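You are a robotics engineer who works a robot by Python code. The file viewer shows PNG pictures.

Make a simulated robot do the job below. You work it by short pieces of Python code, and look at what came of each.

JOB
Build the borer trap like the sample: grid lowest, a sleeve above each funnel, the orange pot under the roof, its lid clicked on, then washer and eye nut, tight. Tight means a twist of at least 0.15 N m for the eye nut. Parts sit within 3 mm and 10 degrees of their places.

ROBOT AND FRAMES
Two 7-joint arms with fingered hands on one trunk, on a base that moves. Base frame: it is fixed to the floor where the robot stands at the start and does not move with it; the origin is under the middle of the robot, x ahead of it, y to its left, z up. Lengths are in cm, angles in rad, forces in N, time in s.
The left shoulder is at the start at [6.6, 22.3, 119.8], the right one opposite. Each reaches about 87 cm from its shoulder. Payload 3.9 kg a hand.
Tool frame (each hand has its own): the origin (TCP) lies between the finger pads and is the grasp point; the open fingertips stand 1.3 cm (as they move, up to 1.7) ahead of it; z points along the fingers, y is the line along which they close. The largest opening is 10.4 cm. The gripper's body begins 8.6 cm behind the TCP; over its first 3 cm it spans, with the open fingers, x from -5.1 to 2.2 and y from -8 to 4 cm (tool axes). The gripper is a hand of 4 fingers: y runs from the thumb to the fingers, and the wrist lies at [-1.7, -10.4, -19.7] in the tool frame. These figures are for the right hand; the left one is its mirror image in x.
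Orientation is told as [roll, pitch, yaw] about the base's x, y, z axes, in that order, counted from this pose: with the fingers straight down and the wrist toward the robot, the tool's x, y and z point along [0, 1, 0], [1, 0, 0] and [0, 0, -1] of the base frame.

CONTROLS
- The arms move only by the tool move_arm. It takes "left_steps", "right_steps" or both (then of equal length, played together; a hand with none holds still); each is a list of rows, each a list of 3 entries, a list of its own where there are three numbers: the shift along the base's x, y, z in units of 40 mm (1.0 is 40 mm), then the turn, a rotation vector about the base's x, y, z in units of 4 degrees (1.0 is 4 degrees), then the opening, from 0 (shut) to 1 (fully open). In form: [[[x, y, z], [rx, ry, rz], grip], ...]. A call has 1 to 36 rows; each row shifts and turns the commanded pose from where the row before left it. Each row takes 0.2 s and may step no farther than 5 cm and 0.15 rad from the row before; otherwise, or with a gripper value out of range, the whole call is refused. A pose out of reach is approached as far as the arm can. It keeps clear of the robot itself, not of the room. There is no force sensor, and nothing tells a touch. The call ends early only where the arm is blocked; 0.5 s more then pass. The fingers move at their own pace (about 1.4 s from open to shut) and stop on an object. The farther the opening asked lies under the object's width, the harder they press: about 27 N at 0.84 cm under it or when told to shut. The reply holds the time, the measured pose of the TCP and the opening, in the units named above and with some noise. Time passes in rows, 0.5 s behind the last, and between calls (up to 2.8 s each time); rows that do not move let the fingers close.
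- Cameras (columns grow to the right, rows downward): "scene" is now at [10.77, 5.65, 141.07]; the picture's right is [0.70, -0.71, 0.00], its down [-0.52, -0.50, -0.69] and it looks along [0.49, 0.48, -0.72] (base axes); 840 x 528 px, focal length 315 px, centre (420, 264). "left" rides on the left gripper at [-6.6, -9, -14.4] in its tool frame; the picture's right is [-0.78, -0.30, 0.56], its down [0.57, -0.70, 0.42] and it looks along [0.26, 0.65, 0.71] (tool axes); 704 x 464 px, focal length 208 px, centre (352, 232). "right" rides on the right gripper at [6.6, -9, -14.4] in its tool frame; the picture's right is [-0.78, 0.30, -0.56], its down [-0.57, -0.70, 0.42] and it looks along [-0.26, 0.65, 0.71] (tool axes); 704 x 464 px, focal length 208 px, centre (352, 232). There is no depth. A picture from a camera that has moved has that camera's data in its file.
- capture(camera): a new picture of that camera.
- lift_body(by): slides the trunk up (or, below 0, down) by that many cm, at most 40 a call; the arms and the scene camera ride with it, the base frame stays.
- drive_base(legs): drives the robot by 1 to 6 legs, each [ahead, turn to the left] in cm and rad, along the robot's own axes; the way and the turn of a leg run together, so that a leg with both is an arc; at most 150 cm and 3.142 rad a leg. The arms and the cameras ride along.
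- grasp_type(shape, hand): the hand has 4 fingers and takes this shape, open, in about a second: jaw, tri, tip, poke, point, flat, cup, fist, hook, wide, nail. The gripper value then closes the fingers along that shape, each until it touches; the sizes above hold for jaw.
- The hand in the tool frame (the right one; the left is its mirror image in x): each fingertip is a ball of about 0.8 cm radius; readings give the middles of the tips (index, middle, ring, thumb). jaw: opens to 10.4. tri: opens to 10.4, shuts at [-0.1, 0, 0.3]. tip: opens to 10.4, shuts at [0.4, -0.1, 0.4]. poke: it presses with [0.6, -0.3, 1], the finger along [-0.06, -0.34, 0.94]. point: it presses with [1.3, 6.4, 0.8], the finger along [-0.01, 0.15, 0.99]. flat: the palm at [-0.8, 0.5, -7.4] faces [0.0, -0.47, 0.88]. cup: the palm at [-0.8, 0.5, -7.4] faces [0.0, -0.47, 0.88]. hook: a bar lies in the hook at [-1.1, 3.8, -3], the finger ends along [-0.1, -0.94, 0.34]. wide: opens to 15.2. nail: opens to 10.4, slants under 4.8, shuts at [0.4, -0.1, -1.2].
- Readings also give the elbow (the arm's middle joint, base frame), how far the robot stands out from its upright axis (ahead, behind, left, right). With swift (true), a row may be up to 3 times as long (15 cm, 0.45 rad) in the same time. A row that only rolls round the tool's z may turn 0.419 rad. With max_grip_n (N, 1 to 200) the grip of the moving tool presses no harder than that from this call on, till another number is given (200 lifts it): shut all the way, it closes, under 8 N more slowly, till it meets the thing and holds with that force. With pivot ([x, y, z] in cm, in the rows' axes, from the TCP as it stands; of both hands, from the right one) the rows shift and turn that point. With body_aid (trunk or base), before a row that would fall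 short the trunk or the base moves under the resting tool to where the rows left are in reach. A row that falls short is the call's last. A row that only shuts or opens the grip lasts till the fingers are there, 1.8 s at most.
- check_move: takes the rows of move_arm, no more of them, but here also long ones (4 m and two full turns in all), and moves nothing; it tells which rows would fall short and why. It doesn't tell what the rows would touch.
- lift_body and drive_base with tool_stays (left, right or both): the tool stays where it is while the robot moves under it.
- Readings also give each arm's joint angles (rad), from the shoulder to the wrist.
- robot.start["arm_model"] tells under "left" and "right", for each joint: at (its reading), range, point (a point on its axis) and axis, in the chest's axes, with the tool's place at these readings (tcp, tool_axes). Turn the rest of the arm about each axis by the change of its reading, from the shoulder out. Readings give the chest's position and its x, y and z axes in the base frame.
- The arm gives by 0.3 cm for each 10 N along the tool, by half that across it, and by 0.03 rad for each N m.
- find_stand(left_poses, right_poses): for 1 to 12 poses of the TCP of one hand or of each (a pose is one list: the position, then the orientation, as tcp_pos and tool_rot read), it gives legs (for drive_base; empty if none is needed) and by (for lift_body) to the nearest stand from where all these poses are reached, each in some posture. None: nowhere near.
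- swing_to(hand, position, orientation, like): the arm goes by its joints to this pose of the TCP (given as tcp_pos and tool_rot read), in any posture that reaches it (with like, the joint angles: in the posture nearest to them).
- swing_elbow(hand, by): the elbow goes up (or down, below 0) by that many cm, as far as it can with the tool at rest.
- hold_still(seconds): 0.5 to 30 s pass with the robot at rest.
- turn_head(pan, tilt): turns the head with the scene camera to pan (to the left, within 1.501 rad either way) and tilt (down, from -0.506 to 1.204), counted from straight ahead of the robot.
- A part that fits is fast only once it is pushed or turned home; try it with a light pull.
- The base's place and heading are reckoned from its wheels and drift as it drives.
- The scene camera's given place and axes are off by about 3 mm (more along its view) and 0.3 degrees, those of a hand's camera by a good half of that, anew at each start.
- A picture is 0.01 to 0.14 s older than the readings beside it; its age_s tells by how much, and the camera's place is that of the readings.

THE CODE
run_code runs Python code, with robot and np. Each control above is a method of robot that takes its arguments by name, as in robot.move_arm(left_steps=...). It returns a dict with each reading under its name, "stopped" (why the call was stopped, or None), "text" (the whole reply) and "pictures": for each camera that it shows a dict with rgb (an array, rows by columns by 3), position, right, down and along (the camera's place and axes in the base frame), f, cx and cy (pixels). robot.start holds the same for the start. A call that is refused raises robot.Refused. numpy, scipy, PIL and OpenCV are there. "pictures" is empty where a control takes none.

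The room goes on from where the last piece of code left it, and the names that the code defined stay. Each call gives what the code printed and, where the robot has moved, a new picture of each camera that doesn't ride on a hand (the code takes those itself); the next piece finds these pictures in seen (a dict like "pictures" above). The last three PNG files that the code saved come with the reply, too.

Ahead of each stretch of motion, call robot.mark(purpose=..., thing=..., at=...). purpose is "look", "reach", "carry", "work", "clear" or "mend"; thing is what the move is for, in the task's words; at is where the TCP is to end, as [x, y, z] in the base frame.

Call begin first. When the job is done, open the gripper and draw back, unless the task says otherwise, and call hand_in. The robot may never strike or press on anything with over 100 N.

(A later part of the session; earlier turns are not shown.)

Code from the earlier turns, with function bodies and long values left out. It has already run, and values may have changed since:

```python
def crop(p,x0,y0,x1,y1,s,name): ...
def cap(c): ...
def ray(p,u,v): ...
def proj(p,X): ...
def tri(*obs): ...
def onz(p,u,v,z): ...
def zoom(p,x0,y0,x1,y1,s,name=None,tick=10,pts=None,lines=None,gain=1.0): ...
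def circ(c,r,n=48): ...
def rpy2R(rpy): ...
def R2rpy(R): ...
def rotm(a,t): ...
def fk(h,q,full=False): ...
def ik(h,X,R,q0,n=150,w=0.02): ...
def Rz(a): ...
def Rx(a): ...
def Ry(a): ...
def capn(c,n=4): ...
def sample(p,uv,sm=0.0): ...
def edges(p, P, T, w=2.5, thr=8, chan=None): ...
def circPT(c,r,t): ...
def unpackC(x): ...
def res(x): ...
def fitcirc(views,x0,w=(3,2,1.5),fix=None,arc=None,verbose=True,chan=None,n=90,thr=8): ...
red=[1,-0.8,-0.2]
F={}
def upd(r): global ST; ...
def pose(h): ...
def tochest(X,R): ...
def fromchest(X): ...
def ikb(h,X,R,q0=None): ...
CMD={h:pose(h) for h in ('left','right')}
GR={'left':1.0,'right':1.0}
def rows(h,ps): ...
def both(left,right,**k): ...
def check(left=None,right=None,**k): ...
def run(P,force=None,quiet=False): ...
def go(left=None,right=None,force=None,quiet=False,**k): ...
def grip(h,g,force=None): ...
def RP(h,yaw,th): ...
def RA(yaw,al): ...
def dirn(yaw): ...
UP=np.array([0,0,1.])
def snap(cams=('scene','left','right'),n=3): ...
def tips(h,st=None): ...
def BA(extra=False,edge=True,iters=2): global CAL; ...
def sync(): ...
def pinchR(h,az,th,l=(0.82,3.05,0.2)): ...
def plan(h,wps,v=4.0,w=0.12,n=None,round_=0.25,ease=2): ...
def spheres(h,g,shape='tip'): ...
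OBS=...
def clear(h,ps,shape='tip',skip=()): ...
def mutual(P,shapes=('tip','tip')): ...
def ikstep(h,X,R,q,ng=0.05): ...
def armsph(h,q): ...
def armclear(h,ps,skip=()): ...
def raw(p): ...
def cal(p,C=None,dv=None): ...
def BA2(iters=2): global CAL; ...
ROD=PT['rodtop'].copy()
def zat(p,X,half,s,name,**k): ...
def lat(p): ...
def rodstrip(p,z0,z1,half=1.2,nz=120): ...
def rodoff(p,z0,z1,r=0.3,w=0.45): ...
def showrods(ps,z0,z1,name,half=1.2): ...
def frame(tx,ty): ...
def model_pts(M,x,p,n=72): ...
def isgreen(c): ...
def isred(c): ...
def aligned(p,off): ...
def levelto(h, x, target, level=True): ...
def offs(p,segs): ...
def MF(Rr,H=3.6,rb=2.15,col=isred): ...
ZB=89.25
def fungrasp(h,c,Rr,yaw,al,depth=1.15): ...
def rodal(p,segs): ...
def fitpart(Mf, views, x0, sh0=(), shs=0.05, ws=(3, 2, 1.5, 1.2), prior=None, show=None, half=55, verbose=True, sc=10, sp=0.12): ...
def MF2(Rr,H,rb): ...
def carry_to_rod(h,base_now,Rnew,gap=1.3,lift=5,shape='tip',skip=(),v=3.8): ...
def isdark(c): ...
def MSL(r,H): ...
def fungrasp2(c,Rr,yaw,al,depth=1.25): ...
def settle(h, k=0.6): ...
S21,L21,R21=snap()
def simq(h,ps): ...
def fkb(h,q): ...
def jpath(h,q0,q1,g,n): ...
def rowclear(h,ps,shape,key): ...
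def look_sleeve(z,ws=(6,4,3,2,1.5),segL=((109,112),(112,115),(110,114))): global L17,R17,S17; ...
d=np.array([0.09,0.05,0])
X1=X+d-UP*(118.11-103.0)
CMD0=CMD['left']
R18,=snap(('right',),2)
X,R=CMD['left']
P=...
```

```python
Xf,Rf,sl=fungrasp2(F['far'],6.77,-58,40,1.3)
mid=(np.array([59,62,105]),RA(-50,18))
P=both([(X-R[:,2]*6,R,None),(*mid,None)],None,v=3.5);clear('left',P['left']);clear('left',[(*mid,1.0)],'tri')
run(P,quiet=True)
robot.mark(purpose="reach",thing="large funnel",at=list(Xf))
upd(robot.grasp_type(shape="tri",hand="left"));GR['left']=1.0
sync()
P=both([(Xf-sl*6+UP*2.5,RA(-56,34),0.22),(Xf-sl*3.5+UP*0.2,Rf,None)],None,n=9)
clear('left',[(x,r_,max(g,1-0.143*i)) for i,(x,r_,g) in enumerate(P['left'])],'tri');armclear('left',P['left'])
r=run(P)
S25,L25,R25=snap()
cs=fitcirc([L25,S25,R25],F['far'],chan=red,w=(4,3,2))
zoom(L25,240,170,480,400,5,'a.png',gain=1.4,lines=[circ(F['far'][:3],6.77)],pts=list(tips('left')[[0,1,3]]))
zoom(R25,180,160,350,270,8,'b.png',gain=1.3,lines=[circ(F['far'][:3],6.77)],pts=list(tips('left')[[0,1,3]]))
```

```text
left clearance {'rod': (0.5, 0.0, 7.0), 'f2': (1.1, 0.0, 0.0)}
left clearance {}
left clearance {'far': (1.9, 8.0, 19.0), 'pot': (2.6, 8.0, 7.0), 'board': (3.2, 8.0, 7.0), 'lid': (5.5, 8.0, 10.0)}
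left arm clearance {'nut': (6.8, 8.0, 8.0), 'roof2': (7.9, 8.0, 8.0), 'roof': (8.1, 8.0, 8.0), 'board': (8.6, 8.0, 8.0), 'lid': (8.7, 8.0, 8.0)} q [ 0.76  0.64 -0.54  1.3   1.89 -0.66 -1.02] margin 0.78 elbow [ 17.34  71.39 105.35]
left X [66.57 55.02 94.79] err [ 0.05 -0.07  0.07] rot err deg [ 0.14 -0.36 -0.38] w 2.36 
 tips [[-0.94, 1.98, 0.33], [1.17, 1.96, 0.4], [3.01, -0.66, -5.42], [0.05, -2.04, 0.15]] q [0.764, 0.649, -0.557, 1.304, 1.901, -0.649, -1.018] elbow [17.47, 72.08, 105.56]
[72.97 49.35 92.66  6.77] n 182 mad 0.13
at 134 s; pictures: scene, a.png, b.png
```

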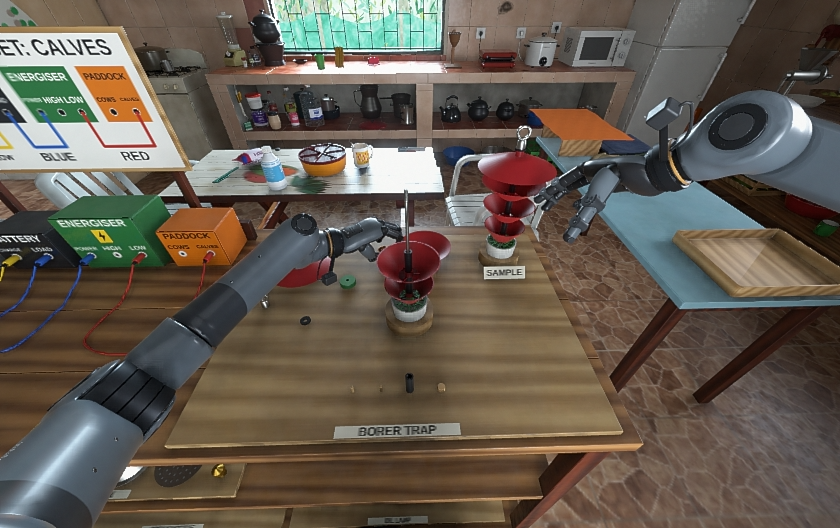

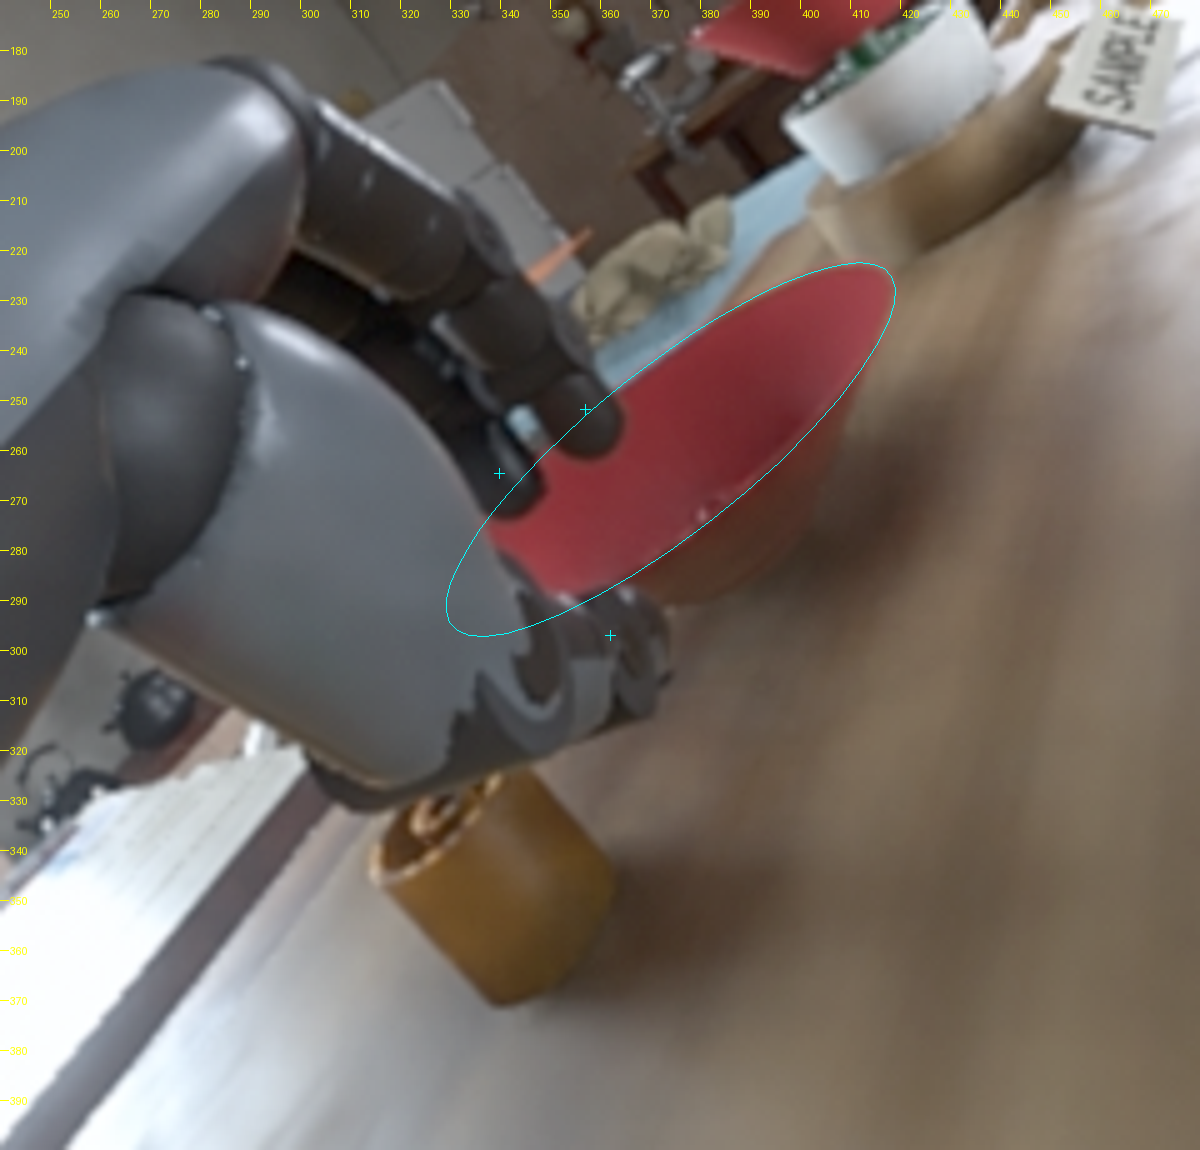

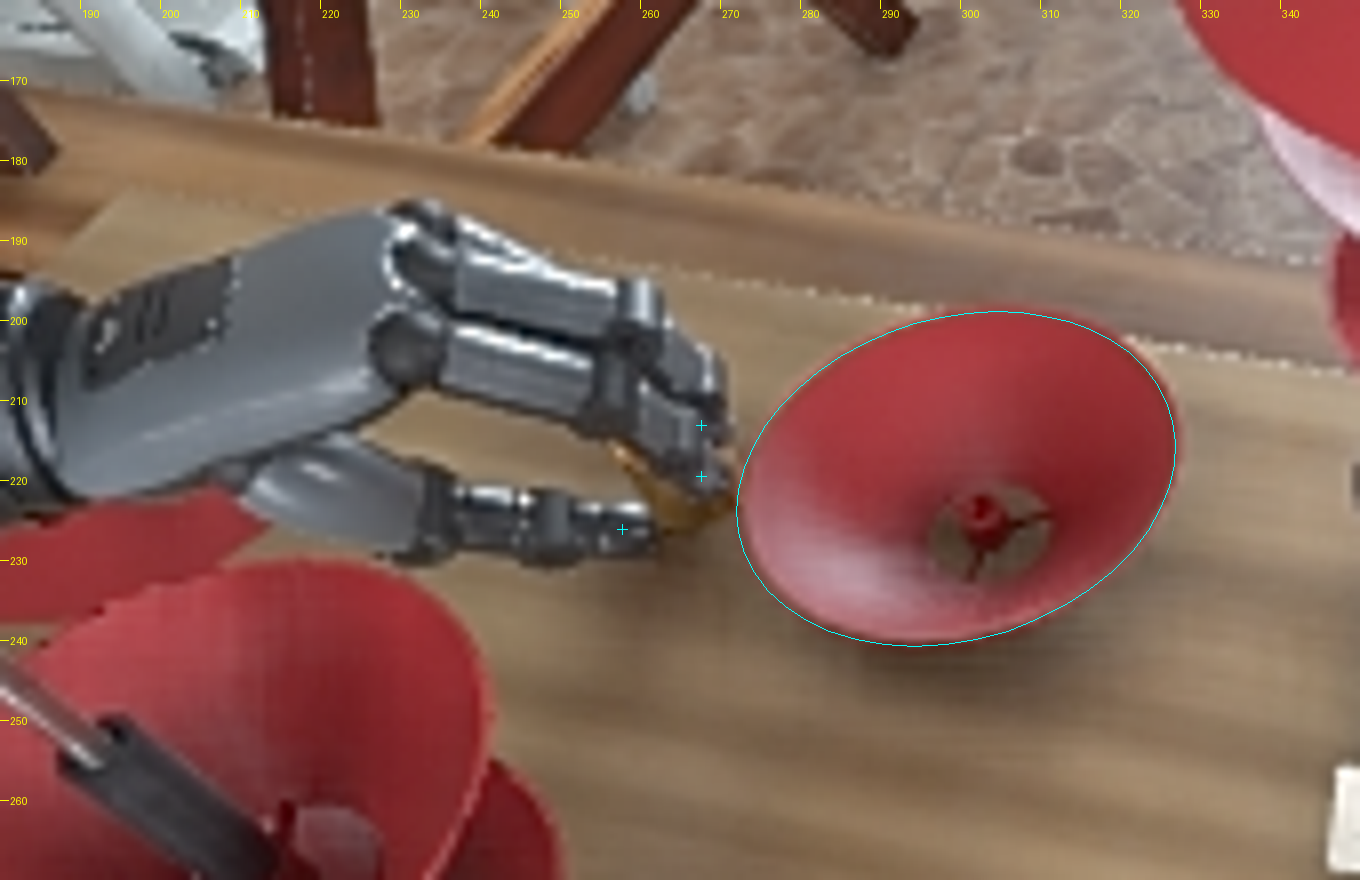

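```python
sync()
go(left=[(Xf+np.array([0.05,0,-0.08]),Rf,None)],v=1.4,quiet=True)
grip('left',0.0,force=16)
S26,L26,R26=snap(n=2)
xl=fitpart(MF2,[L26,S26,R26],[*F['far'][:2],ZB,0,0],(6.77,3.6,2.17),ws=(5,4,3,2,1.5),show='a.png',half=(75,40,45))
sync();X,R=CMD['left'];u=dirn(-58);rel=xl[:3]-X;print(rel@u,rel[2])
for yw in (-58,-45):
    Rt=RA(yw,59);Xt=ROD+UP*(2.0+3.1)-dirn(yw)*(rel@u)
    wl=[(X+UP*4.5,RA(-58,43),None),([64.5,59,110],RA(-56,53),None),([55,59,125],RA(yw,59),None),(Xt+UP*0.5+dirn(70)*2,Rt,None),(Xt,Rt,None),(Xt-UP*14,Rt,None)]
    P=both(wl,None,v=3.5,ease=3,round_=0.25);simq('left',P['left']);clear('left',P['left'],'tri',skip=('far',));armclear('left',P['left'])
```

```text
left X [68.57 53.38 92.22] err [-0.02  0.16 -0.07] rot err deg [0.08 0.09 0.3 ] w 0.04 
 tips [[-0.67, 0.51, 0.35], [1.09, 0.38, 0.23], [2.99, -0.65, -5.93], [-0.09, -0.82, 0.15]] q [0.806, 0.538, -0.557, 1.155, 1.894, -0.653, -1.094] elbow [19.25, 69.03, 105.21]
base [73.   49.61 89.25] rel rod [20.805, 2.579, -30.125] tilt deg [0.   3.88] shape [6.76 3.6  2.17] sd [0.07 0.06 0.11] [0.27 0.39]
  views [-0.04 -0.07 -0.    0.05  0.03 -0.03 -0.02  0.03 -0.01] [(28, 0.13), (27, 0.1), (60, 0.14)]
5.809697120987463 -2.965560420202422
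[ 0.81  0.55 -0.55  1.17  1.9  -0.66 -1.09] [68.57 53.38 93.07]
[ 0.81  0.56 -0.53  1.2   1.9  -0.66 -1.06] [68.57 53.38 94.77]
[ 0.8   0.59 -0.51  1.26  1.9  -0.65 -1.03] [68.32 53.73 97.26]
[ 0.77  0.65 -0.48  1.34  1.92 -0.65 -0.99] [ 67.46  54.91 100.33]
[ 0.75  0.7  -0.43  1.42  1.93 -0.65 -0.96] [ 66.54  56.18 103.34]
[ 0.73  0.74 -0.39  1.48  1.95 -0.65 -0.93] [ 65.62  57.46 106.36]
[ 0.71  0.79 -0.34  1.54  1.97 -0.64 -0.89] [ 64.49  58.49 109.39]
[ 0.69  0.84 -0.3   1.62  1.98 -0.64 -0.83] [ 62.95  58.95 112.38]
[ 0.67  0.89 -0.27  1.7   1.99 -0.62 -0.77] [ 61.16  59.   115.27]
[ 0.65  0.95 -0.23  1.78  2.   -0.61 -0.7 ] [ 59.34  59.   118.14]
[ 0.63  0.99 -0.18  1.84  2.02 -0.6  -0.64] [ 57.52  59.   121.02]
[ 0.61  1.04 -0.13  1.91  2.03 -0.59 -0.58] [ 55.5   58.73 123.72]
[ 0.55  1.11 -0.1   2.03  2.01 -0.53 -0.49] [ 52.93  57.19 124.99]
[ 0.48  1.19 -0.08  2.16  1.97 -0.43 -0.39] [ 50.37  54.95 124.99]
[ 0.44  1.3  -0.1   2.29  1.91 -0.3  -0.27] [ 48.06  52.51 124.86]
[ 0.43  1.32 -0.19  2.33  1.83 -0.2  -0.24] [ 47.93  51.   122.38]
[ 0.35  1.25 -0.19  2.33  1.83 -0.22 -0.35] [ 47.93  50.97 118.98]
[ 0.27  1.15 -0.18  2.32  1.85 -0.26 -0.48] [ 47.93  50.97 115.58]
[ 0.22  1.08 -0.18  2.31  1.86 -0.3  -0.58] [ 47.93  50.97 113.03]
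[ 0.19  1.03 -0.18  2.29  1.88 -0.32 -0.65] [ 47.93  50.97 111.33]
[ 0.17  1.   -0.18  2.28  1.88 -0.34 -0.69] [ 47.93  50.97 110.48]
left clearance {'board': (2.3, 0.0, 7.0), 'pot': (2.6, 0.0, 8.0), 'f2': (3.5, 20.0, 7.0), 'rod': (3.9, 16.0, 0.0), 'lid': (5.1, 0.0, 10.0), 'f1': (5.9, 0.0, 15.0)}
left arm clearance {'lid': (6.1, 0.0, 8.0), 'roof2': (6.3, 0.0, 8.0), 'board': (6.8, 0.0, 8.0), 'roof': (6.9, 0.0, 8.0), 'nut': (7.6, 0.0, 8.0), 'f2': (7.7, 0.0, 7.0)} q [ 0.17  1.   -0.18  2.28  1.88 -0.34 -0.69] margin 0.18 elbow [ -0.19  77.72 104.59]
[ 0.81  0.55 -0.54  1.17  1.9  -0.66 -1.09] [68.57 53.38 93.09]
[ 0.81  0.56 -0.53  1.2   1.9  -0.66 -1.06] [68.57 53.38 94.82]
[ 0.8   0.6  -0.51  1.26  1.9  -0.65 -1.03] [68.3  53.76 97.35]
[ 0.77  0.65 -0.48  1.35  1.92 -0.65 -0.99] [ 67.42  54.97 100.48]
[ 0.75  0.7  -0.43  1.42  1.94 -0.65 -0.95] [ 66.48  56.27 103.56]
[ 0.73  0.75 -0.38  1.48  1.96 -0.65 -0.92] [ 65.53  57.57 106.63]
[ 0.7   0.8  -0.34  1.56  1.96 -0.62 -0.87] [ 64.34  58.56 109.72]
[ 0.67  0.88 -0.33  1.68  1.94 -0.55 -0.76] [ 62.73  58.97 112.76]
[ 0.65  0.98 -0.34  1.81  1.88 -0.45 -0.61] [ 60.89  59.   115.7 ]
[ 0.64  1.1  -0.36  1.93  1.8  -0.34 -0.43] [ 59.03  59.   118.63]
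[ 0.65  1.26 -0.41  2.03  1.67 -0.2  -0.18] [ 57.17  58.99 121.56]
[ 0.59  1.31 -0.39  2.13  1.22 -0.15  0.29] [ 54.98  58.49 124.16]
[ 0.47  1.21 -0.24  2.23  1.01 -0.27  0.42] [ 52.36  56.56 124.99]
[ 0.39  1.13 -0.18  2.34  0.88 -0.37  0.5 ] [ 49.81  54.21 124.99]
[ 0.35  1.06 -0.16  2.44  0.76 -0.46  0.56] [ 47.4   51.72 124.91]
[ 0.31  0.97 -0.23  2.46  0.63 -0.48  0.57] [ 47.15  49.95 122.62]
[ 0.23  0.93 -0.27  2.46  0.57 -0.42  0.52] [ 47.15  49.91 119.15]
[ 0.15  0.9  -0.31  2.44  0.51 -0.35  0.48] [ 47.15  49.91 115.68]
[ 0.1   0.89 -0.35  2.42  0.48 -0.29  0.44] [ 47.15  49.91 113.08]
[ 0.07  0.87 -0.37  2.4   0.45 -0.25  0.42] [ 47.15  49.91 111.35]
[ 0.06  0.87 -0.38  2.39  0.44 -0.23  0.41] [ 47.15  49.91 110.48]
left clearance {'board': (2.3, 0.0, 7.0), 'pot': (2.6, 0.0, 8.0), 'f2': (3.5, 20.0, 7.0), 'rod': (3.9, 16.0, 0.0), 'lid': (5.1, 0.0, 10.0), 'f1': (5.9, 0.0, 15.0)}
left arm clearance {'board': (4.8, 20.0, 0.0), 'lid': (6.1, 0.0, 8.0), 'roof2': (6.3, 0.0, 8.0), 'roof': (6.9, 0.0, 8.0), 'nut': (7.6, 0.0, 8.0), 'f2': (7.7, 0.0, 7.0)} q [ 0.06  0.87 -0.38  2.39  0.44 -0.23  0.41] margin 0.05 elbow [ -2.14  74.59 100.47]
at 137 s; pictures: scene, a.png
```

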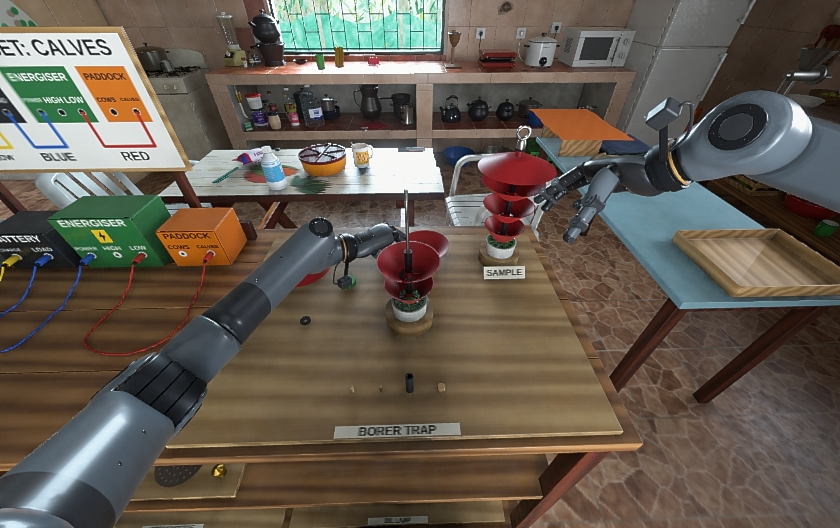

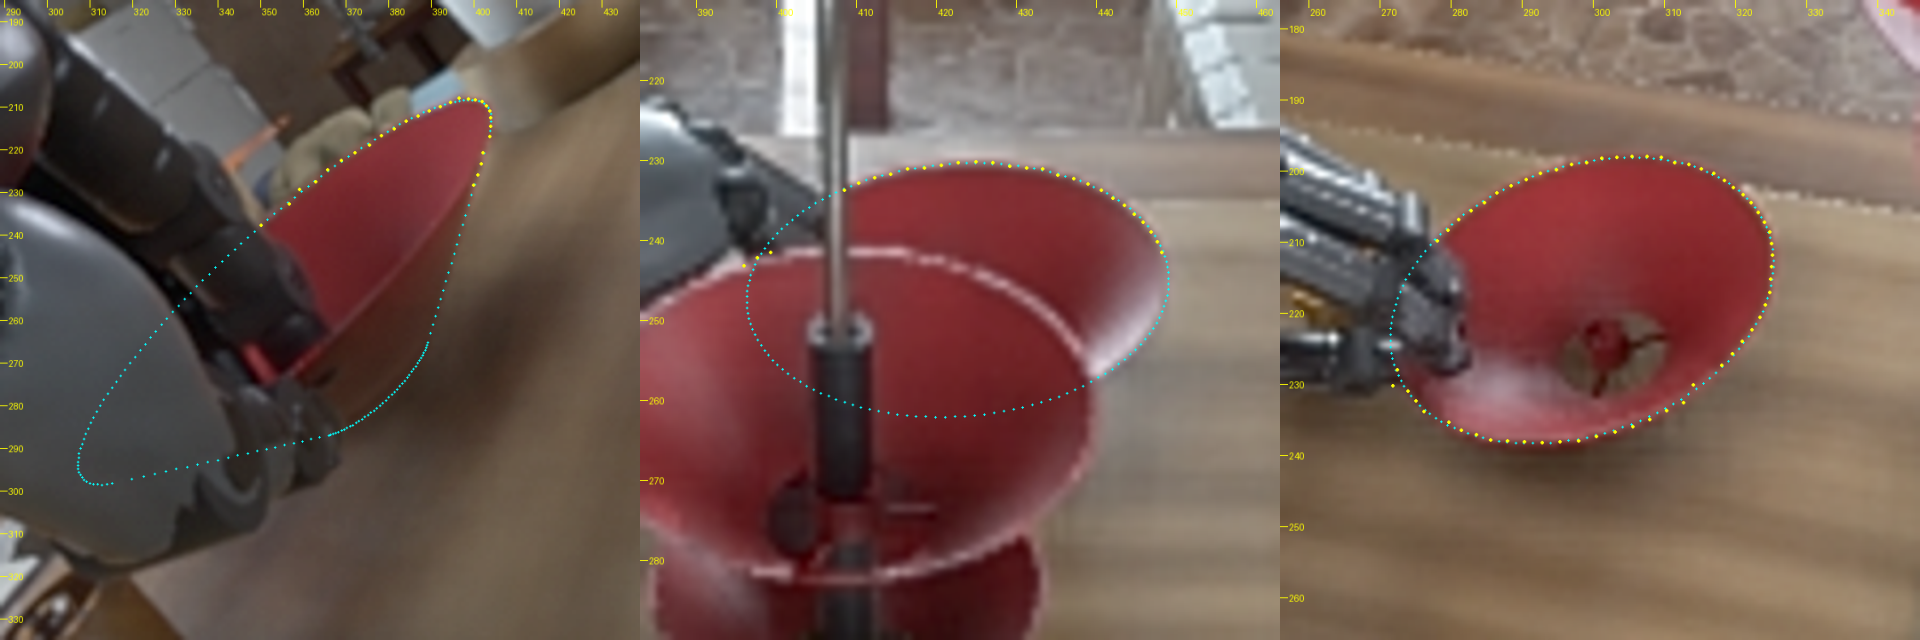

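```python
yw=-63
Rt=RA(yw,59);Xt=ROD+UP*(2.2+3.0)-dirn(yw)*(rel@u)
wl=[(X+UP*4.5,RA(-58,43),None),([64.5,59,110],RA(-59,53),None),([55.5,59.5,125.3],RA(yw,59),None),(Xt+UP*0.5+dirn(70)*2,Rt,None),(Xt,Rt,None)]
P=both(wl,None,v=3.5,ease=3);armclear('left',P['left'])
robot.mark(purpose="carry",thing="large funnel",at=list(Xt));del OBS['far']
r=run(P)
def look_fun(z,sh,ws=(4,3,2,1.5),segL=((109,112),(112,115),(113,116.5))):
    global S21,L21,R21
    S21,L21,R21=snap()
    V=[rodal(L21,segL),rodal(R21,((109,112),(111,115),(113,116))),rodal(S21,((111.7,112.7),(113,116),(112,116)))]
    showrods([L21,R21,S21],108,122,'b.png',half=2.0)
    return fitpart(MF2,V,[*ROD[:2],z,0,0],sh,ws=ws,show='a.png',half=(85,100,55))
xl=look_fun(121.5,(6.77,3.6,2.17),ws=(9,6,4,3,2,1.5))
```

```text
left arm clearance {'lid': (6.1, 0.0, 8.0), 'roof2': (6.3, 0.0, 8.0), 'board': (6.8, 0.0, 8.0), 'roof': (6.9, 0.0, 8.0), 'nut': (7.6, 0.0, 8.0), 'f2': (7.7, 0.0, 7.0)} q [ 0.48  1.15 -0.08  2.23  1.99 -0.45 -0.4 ] margin 0.29 elbow [  4.55  80.45 111.38]
left X [ 48.35  51.17 124.59] err [ 0.06 -0.16  0.01] rot err deg [-0.02  0.42 -0.05] w 0.01 
 tips [[-0.67, 0.51, 0.35], [1.09, 0.32, 0.28], [3.03, -0.49, -6.37], [0.03, -0.82, 0.12]] q [0.511, 1.25, -0.131, 2.222, 2.122, -0.389, -0.471] elbow [3.65, 81.63, 114.14]
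left rod off [0.06 0.01 0.01]
right rod off [0.23 0.23 0.22]
scene rod off [ 0.09 -0.45  0.12]
base [ 51.96  47.06 121.57] rel rod [-0.232, 0.025, 2.193] tilt deg [4.07 5.1 ] shape [6.79 3.6  2.17] sd [0.03 0.02 0.08] [0.18 0.15]
  views [ 0.02  0.03  0.03  0.05  0.09  0.03 -0.07 -0.08 -0.1 ] [(52, 0.13), (39, 0.14), (73, 0.16)]
at 141 s; pictures: scene, b.png, a.png
```

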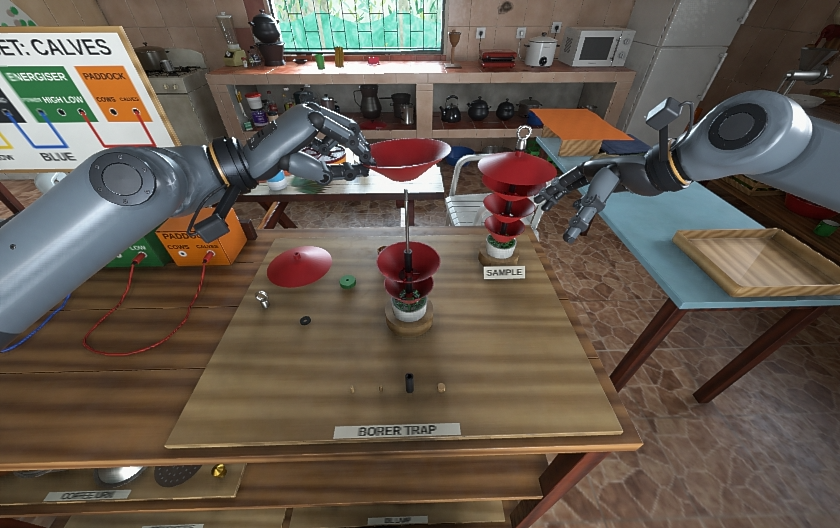

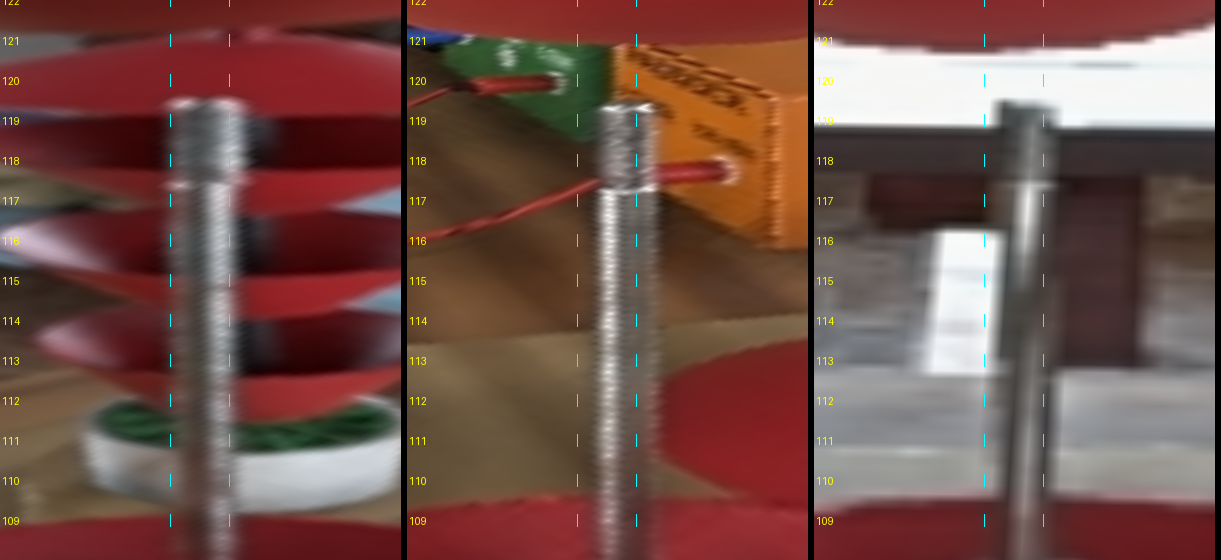

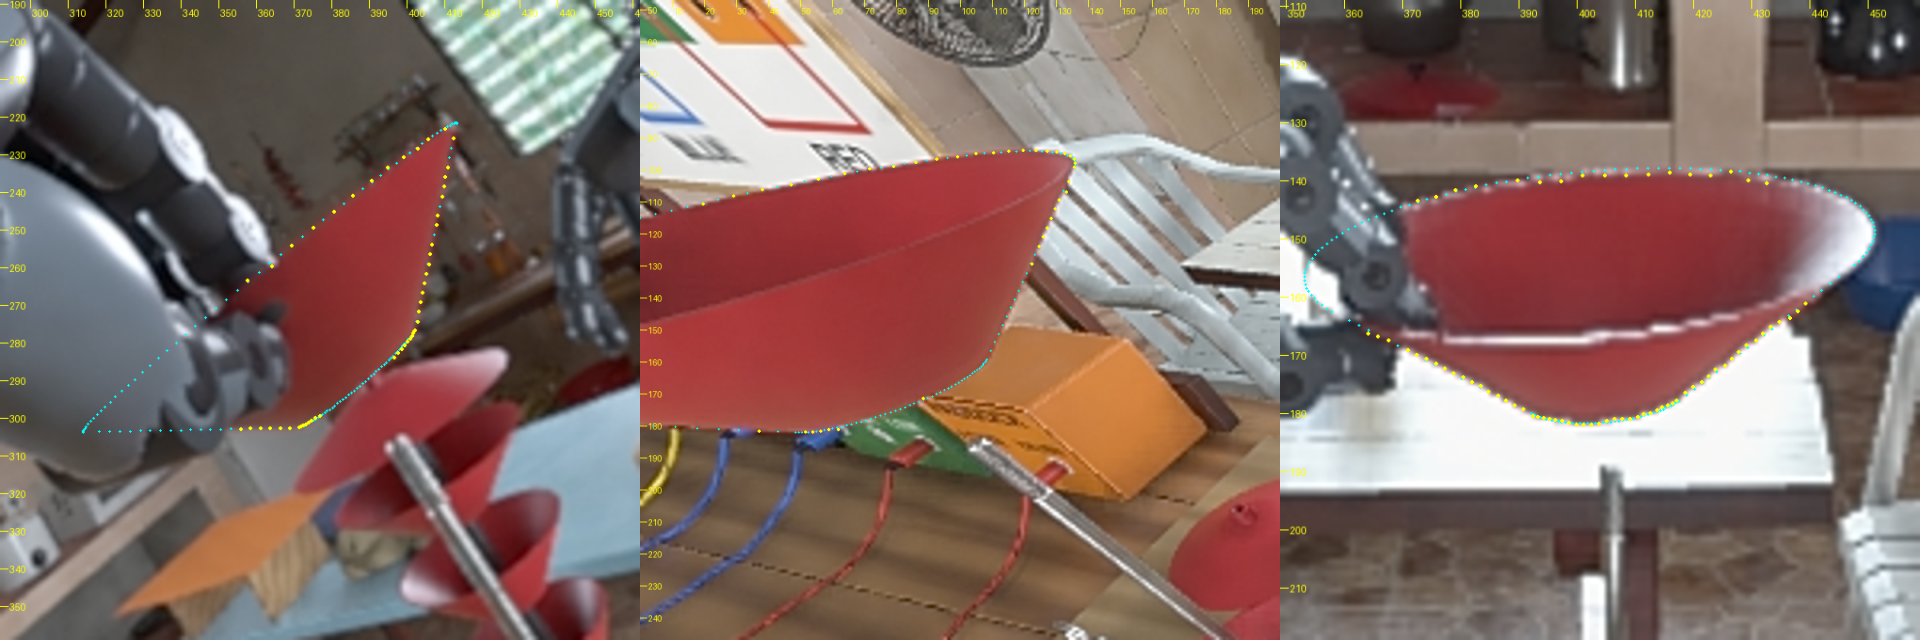

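```python
sync();Xt,Rt=levelto('left',xl,ROD+UP*0.45)
r=go(left=[(Xt,Rt,None)],v=0.8,w=0.05,ease=1)
def MF2(Rr,H,rb):
    k=(Rr-rb)/H;n=np.array([1,-k])/np.hypot(1,k)
    return {'circ':[(Rr,H,(0,1),tuple(n),'sil'),(rb,0,(0,-1),tuple(n),'sil')],'line':[(rb+0.15*k,0.15,Rr-0.25*k,H-0.25,24)],'col':lambda c:(c[:,0]>c[:,1]*1.4)&(c[:,2]>c[:,1]*0.76),'mid':H/2,'excl':True}
xl=look_fun(119.85,(6.78,3.6,2.17))
```

```text
left X [ 48.27  51.04 122.91] err [-0.1   0.17 -0.03] rot err deg [-0.07 -0.33 -0.04] w 0.01 
 tips [[-0.67, 0.51, 0.35], [1.09, 0.32, 0.28], [3.03, -0.49, -6.37], [0.03, -0.82, 0.12]] q [0.48, 1.215, -0.133, 2.239, 2.072, -0.407, -0.579] elbow [3.84, 80.9, 112.66]
left rod off [-0.1  -0.12 -0.12]
right rod off [0.23 0.24 0.23]
scene rod off [0.13 0.14 0.13]
base [ 52.29  47.07 119.8 ] rel rod [0.098, 0.042, 0.424] tilt deg [-0.5  -0.14] shape [6.76 3.58 2.19] sd [0.02 0.02 0.08] [0.15 0.13]
  views [-0.04 -0.03 -0.02  0.08  0.06  0.01 -0.04 -0.05 -0.04] [(46, 0.11), (73, 0.11), (56, 0.42)]
at 142 s; pictures: scene, b.png, a.png
```

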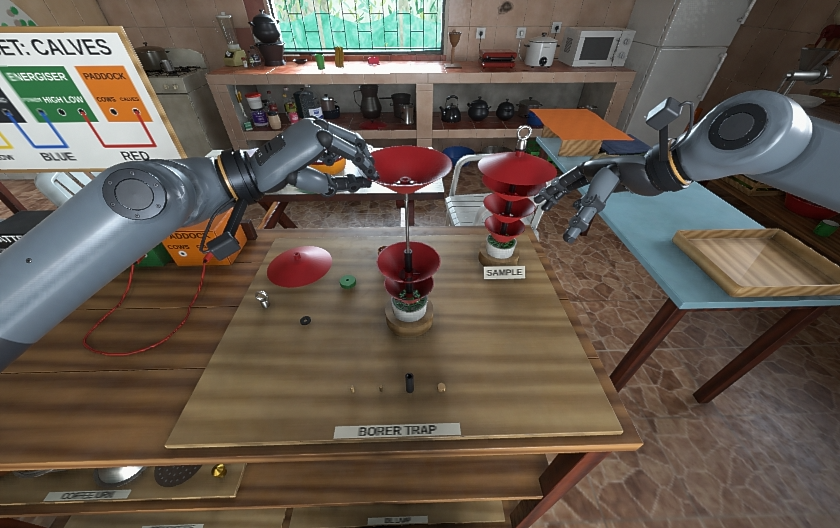

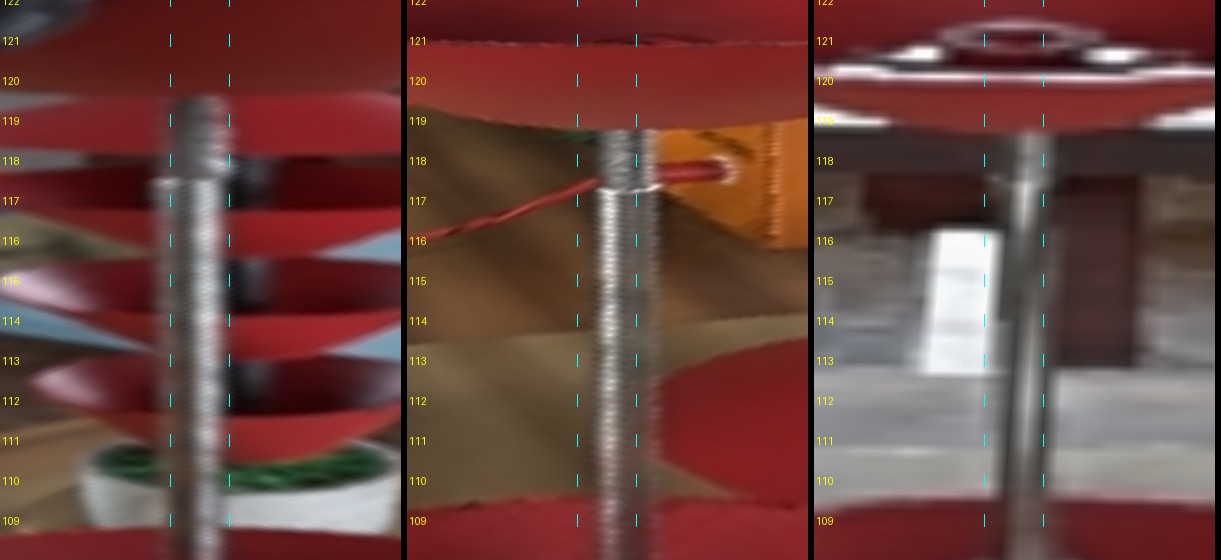

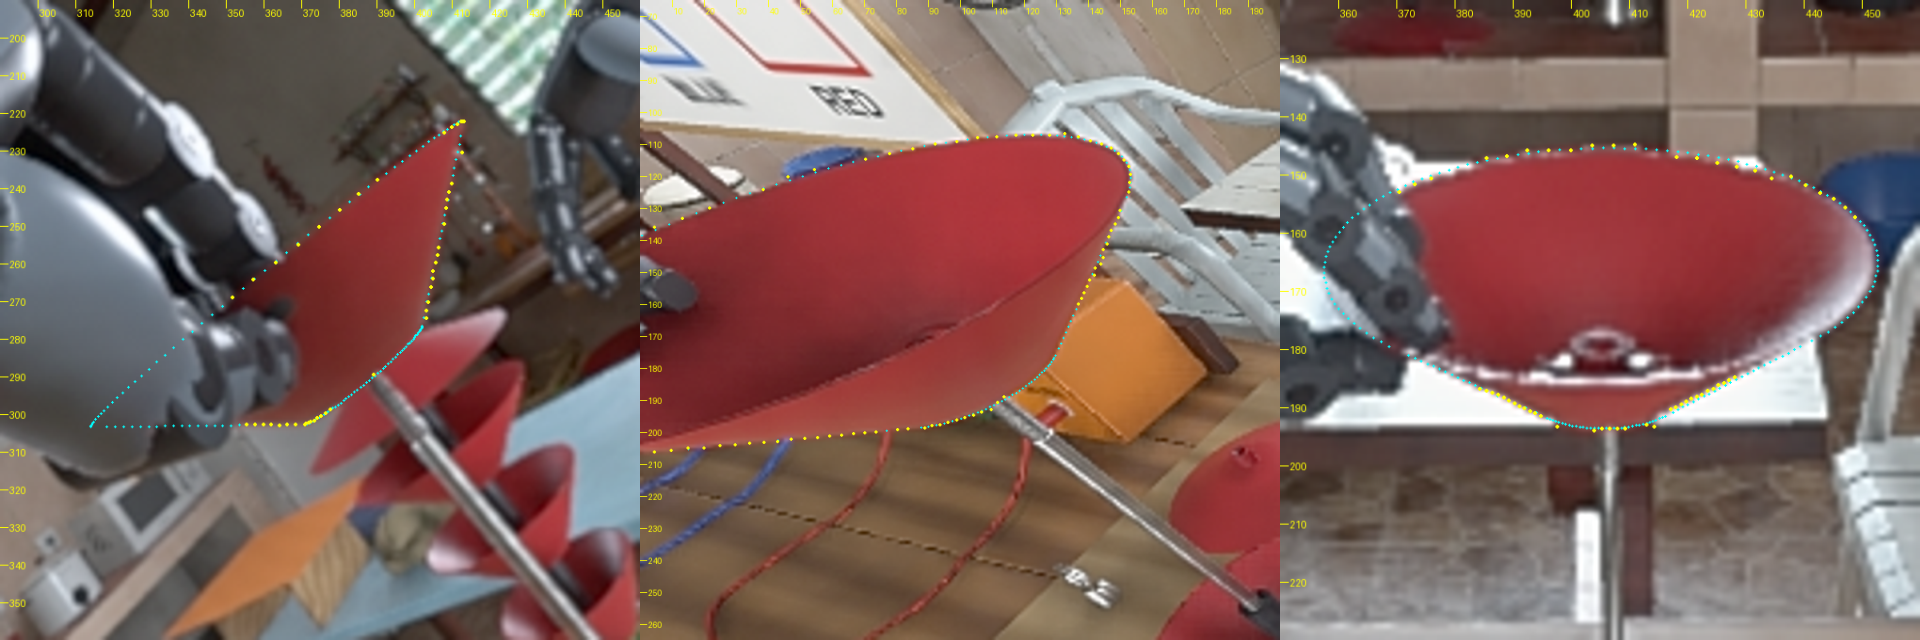

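```python
sync();X,R=CMD['left']
d=np.array([-0.1,-0.065,0])
r=run({'left':[(X+d+UP*z,R,0.0) for z in (0.0,-0.25,-0.55,-0.95,-1.5,-2.1)]})
xl=look_fun(117.7,(6.78,3.6,2.17),segL=((109,112),(112,115),(113,116)))
```

```text
left X [ 48.09  50.96 120.71] err [-0.08 -0.02 -0.1 ] rot err deg [ 0.   -0.    0.11] w 0.01 
 tips [[-0.67, 0.54, 0.46], [1.09, 0.32, 0.28], [3.06, -0.43, -6.56], [0.03, -0.82, 0.12]] q [0.433, 1.201, -0.136, 2.251, 2.087, -0.394, -0.641] elbow [3.1, 81.34, 111.82]
left rod off [-0.12 -0.14 -0.14]
right rod off [0.23 0.24 0.23]
scene rod off [ 0.12 -0.45  0.13]
base [ 52.14  47.04 117.51] rel rod [-0.053, 0.011, -1.865] tilt deg [ 0.56 -0.56] shape [6.79 3.6  2.19] sd [0.03 0.03 0.08] [0.16 0.15]
  views [ 0.02 -0.03 -0.02  0.01  0.05  0.03 -0.03 -0.01 -0.  ] [(31, 0.13), (74, 0.1), (52, 0.34)]
at 144 s; pictures: scene, b.png, a.png
```

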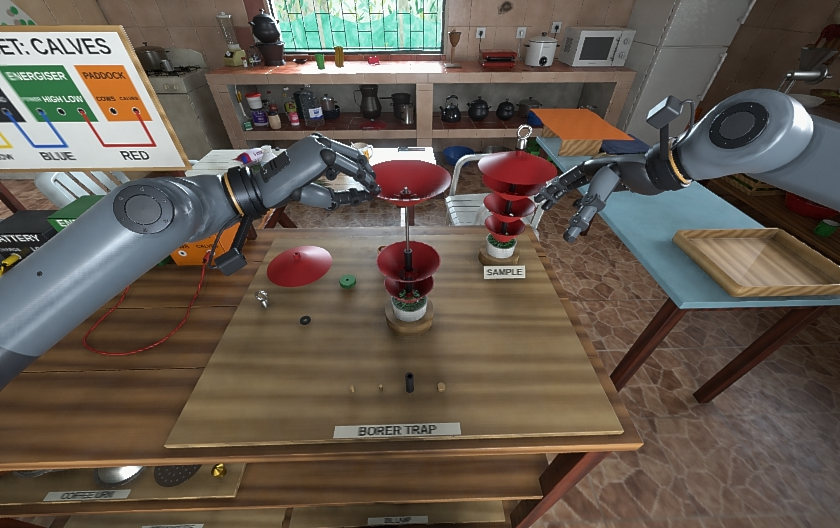

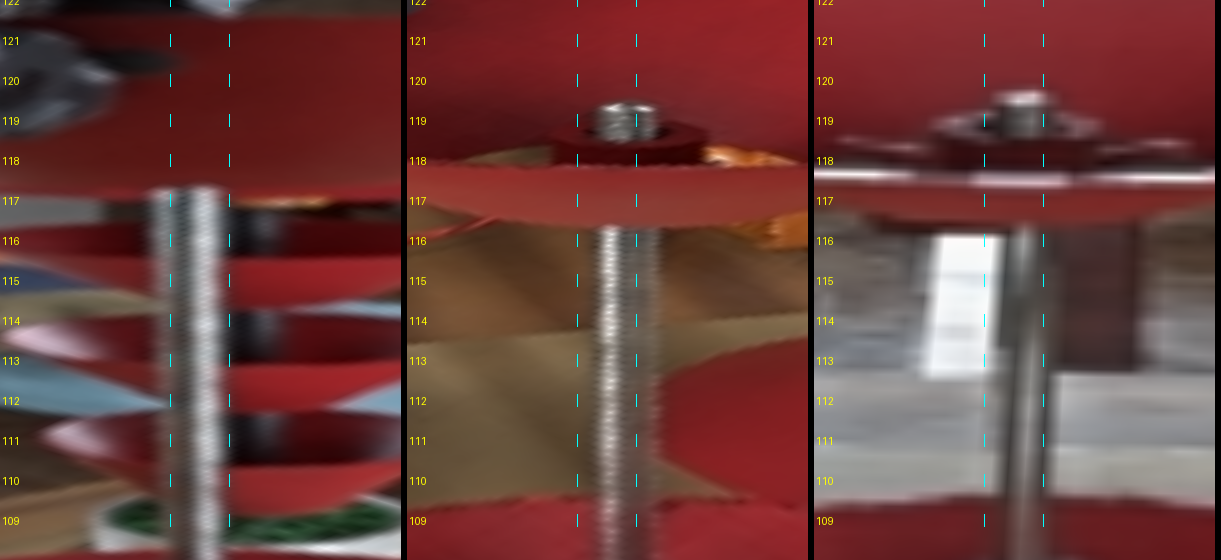

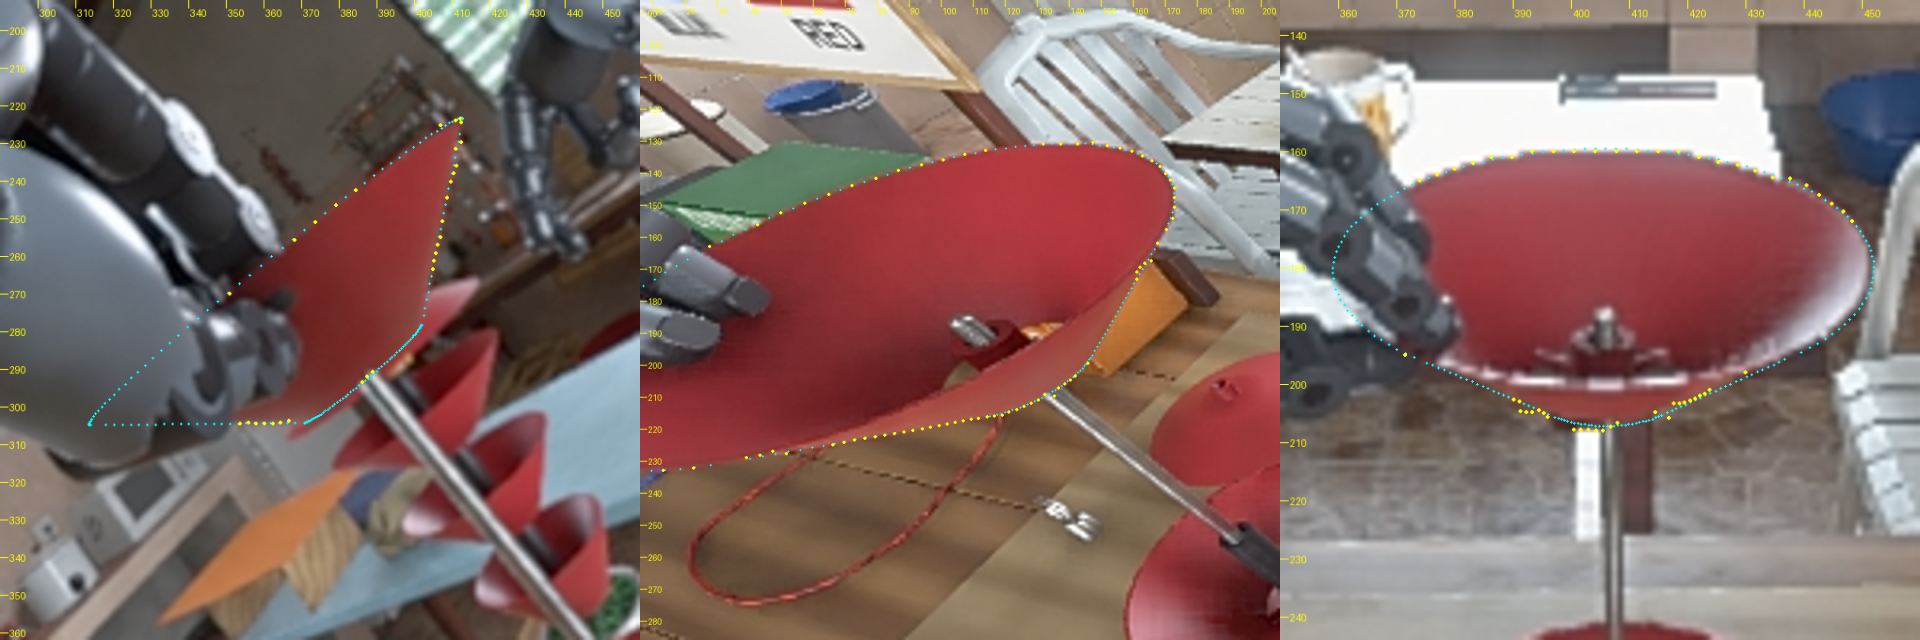

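```python
import inspect
sync();X,R=CMD['left']
Xt=X+np.array([0.04,0,-10.13])
robot.mark(purpose='carry',thing='large funnel',at=Xt.tolist())
go(left=[(Xt,R,None)],v=2.0,ease=3)
S,L,Rr_=snap()
showrods([L,Rr_,S],102,120,'b.png',half=2.0)
zat(S,[*ROD[:2],106],70,7,'a.png')
zat(Rr_,[*ROD[:2],108],130,4,'c.png')
```

```text
left X [ 48.07  50.84 110.73] err [-0.06 -0.12  0.15] rot err deg [-0.1   0.05 -0.14] w 0.01 
 tips [[-0.67, 0.54, 0.46], [1.09, 0.32, 0.28], [3.06, -0.43, -6.56], [-0.1, -0.9, 0.18]] q [0.236, 0.997, -0.161, 2.215, 2.075, -0.469, -0.93] elbow [1.35, 77.89, 105.08]
at 146 s; pictures: scene, b.png, a.png, c.png
```

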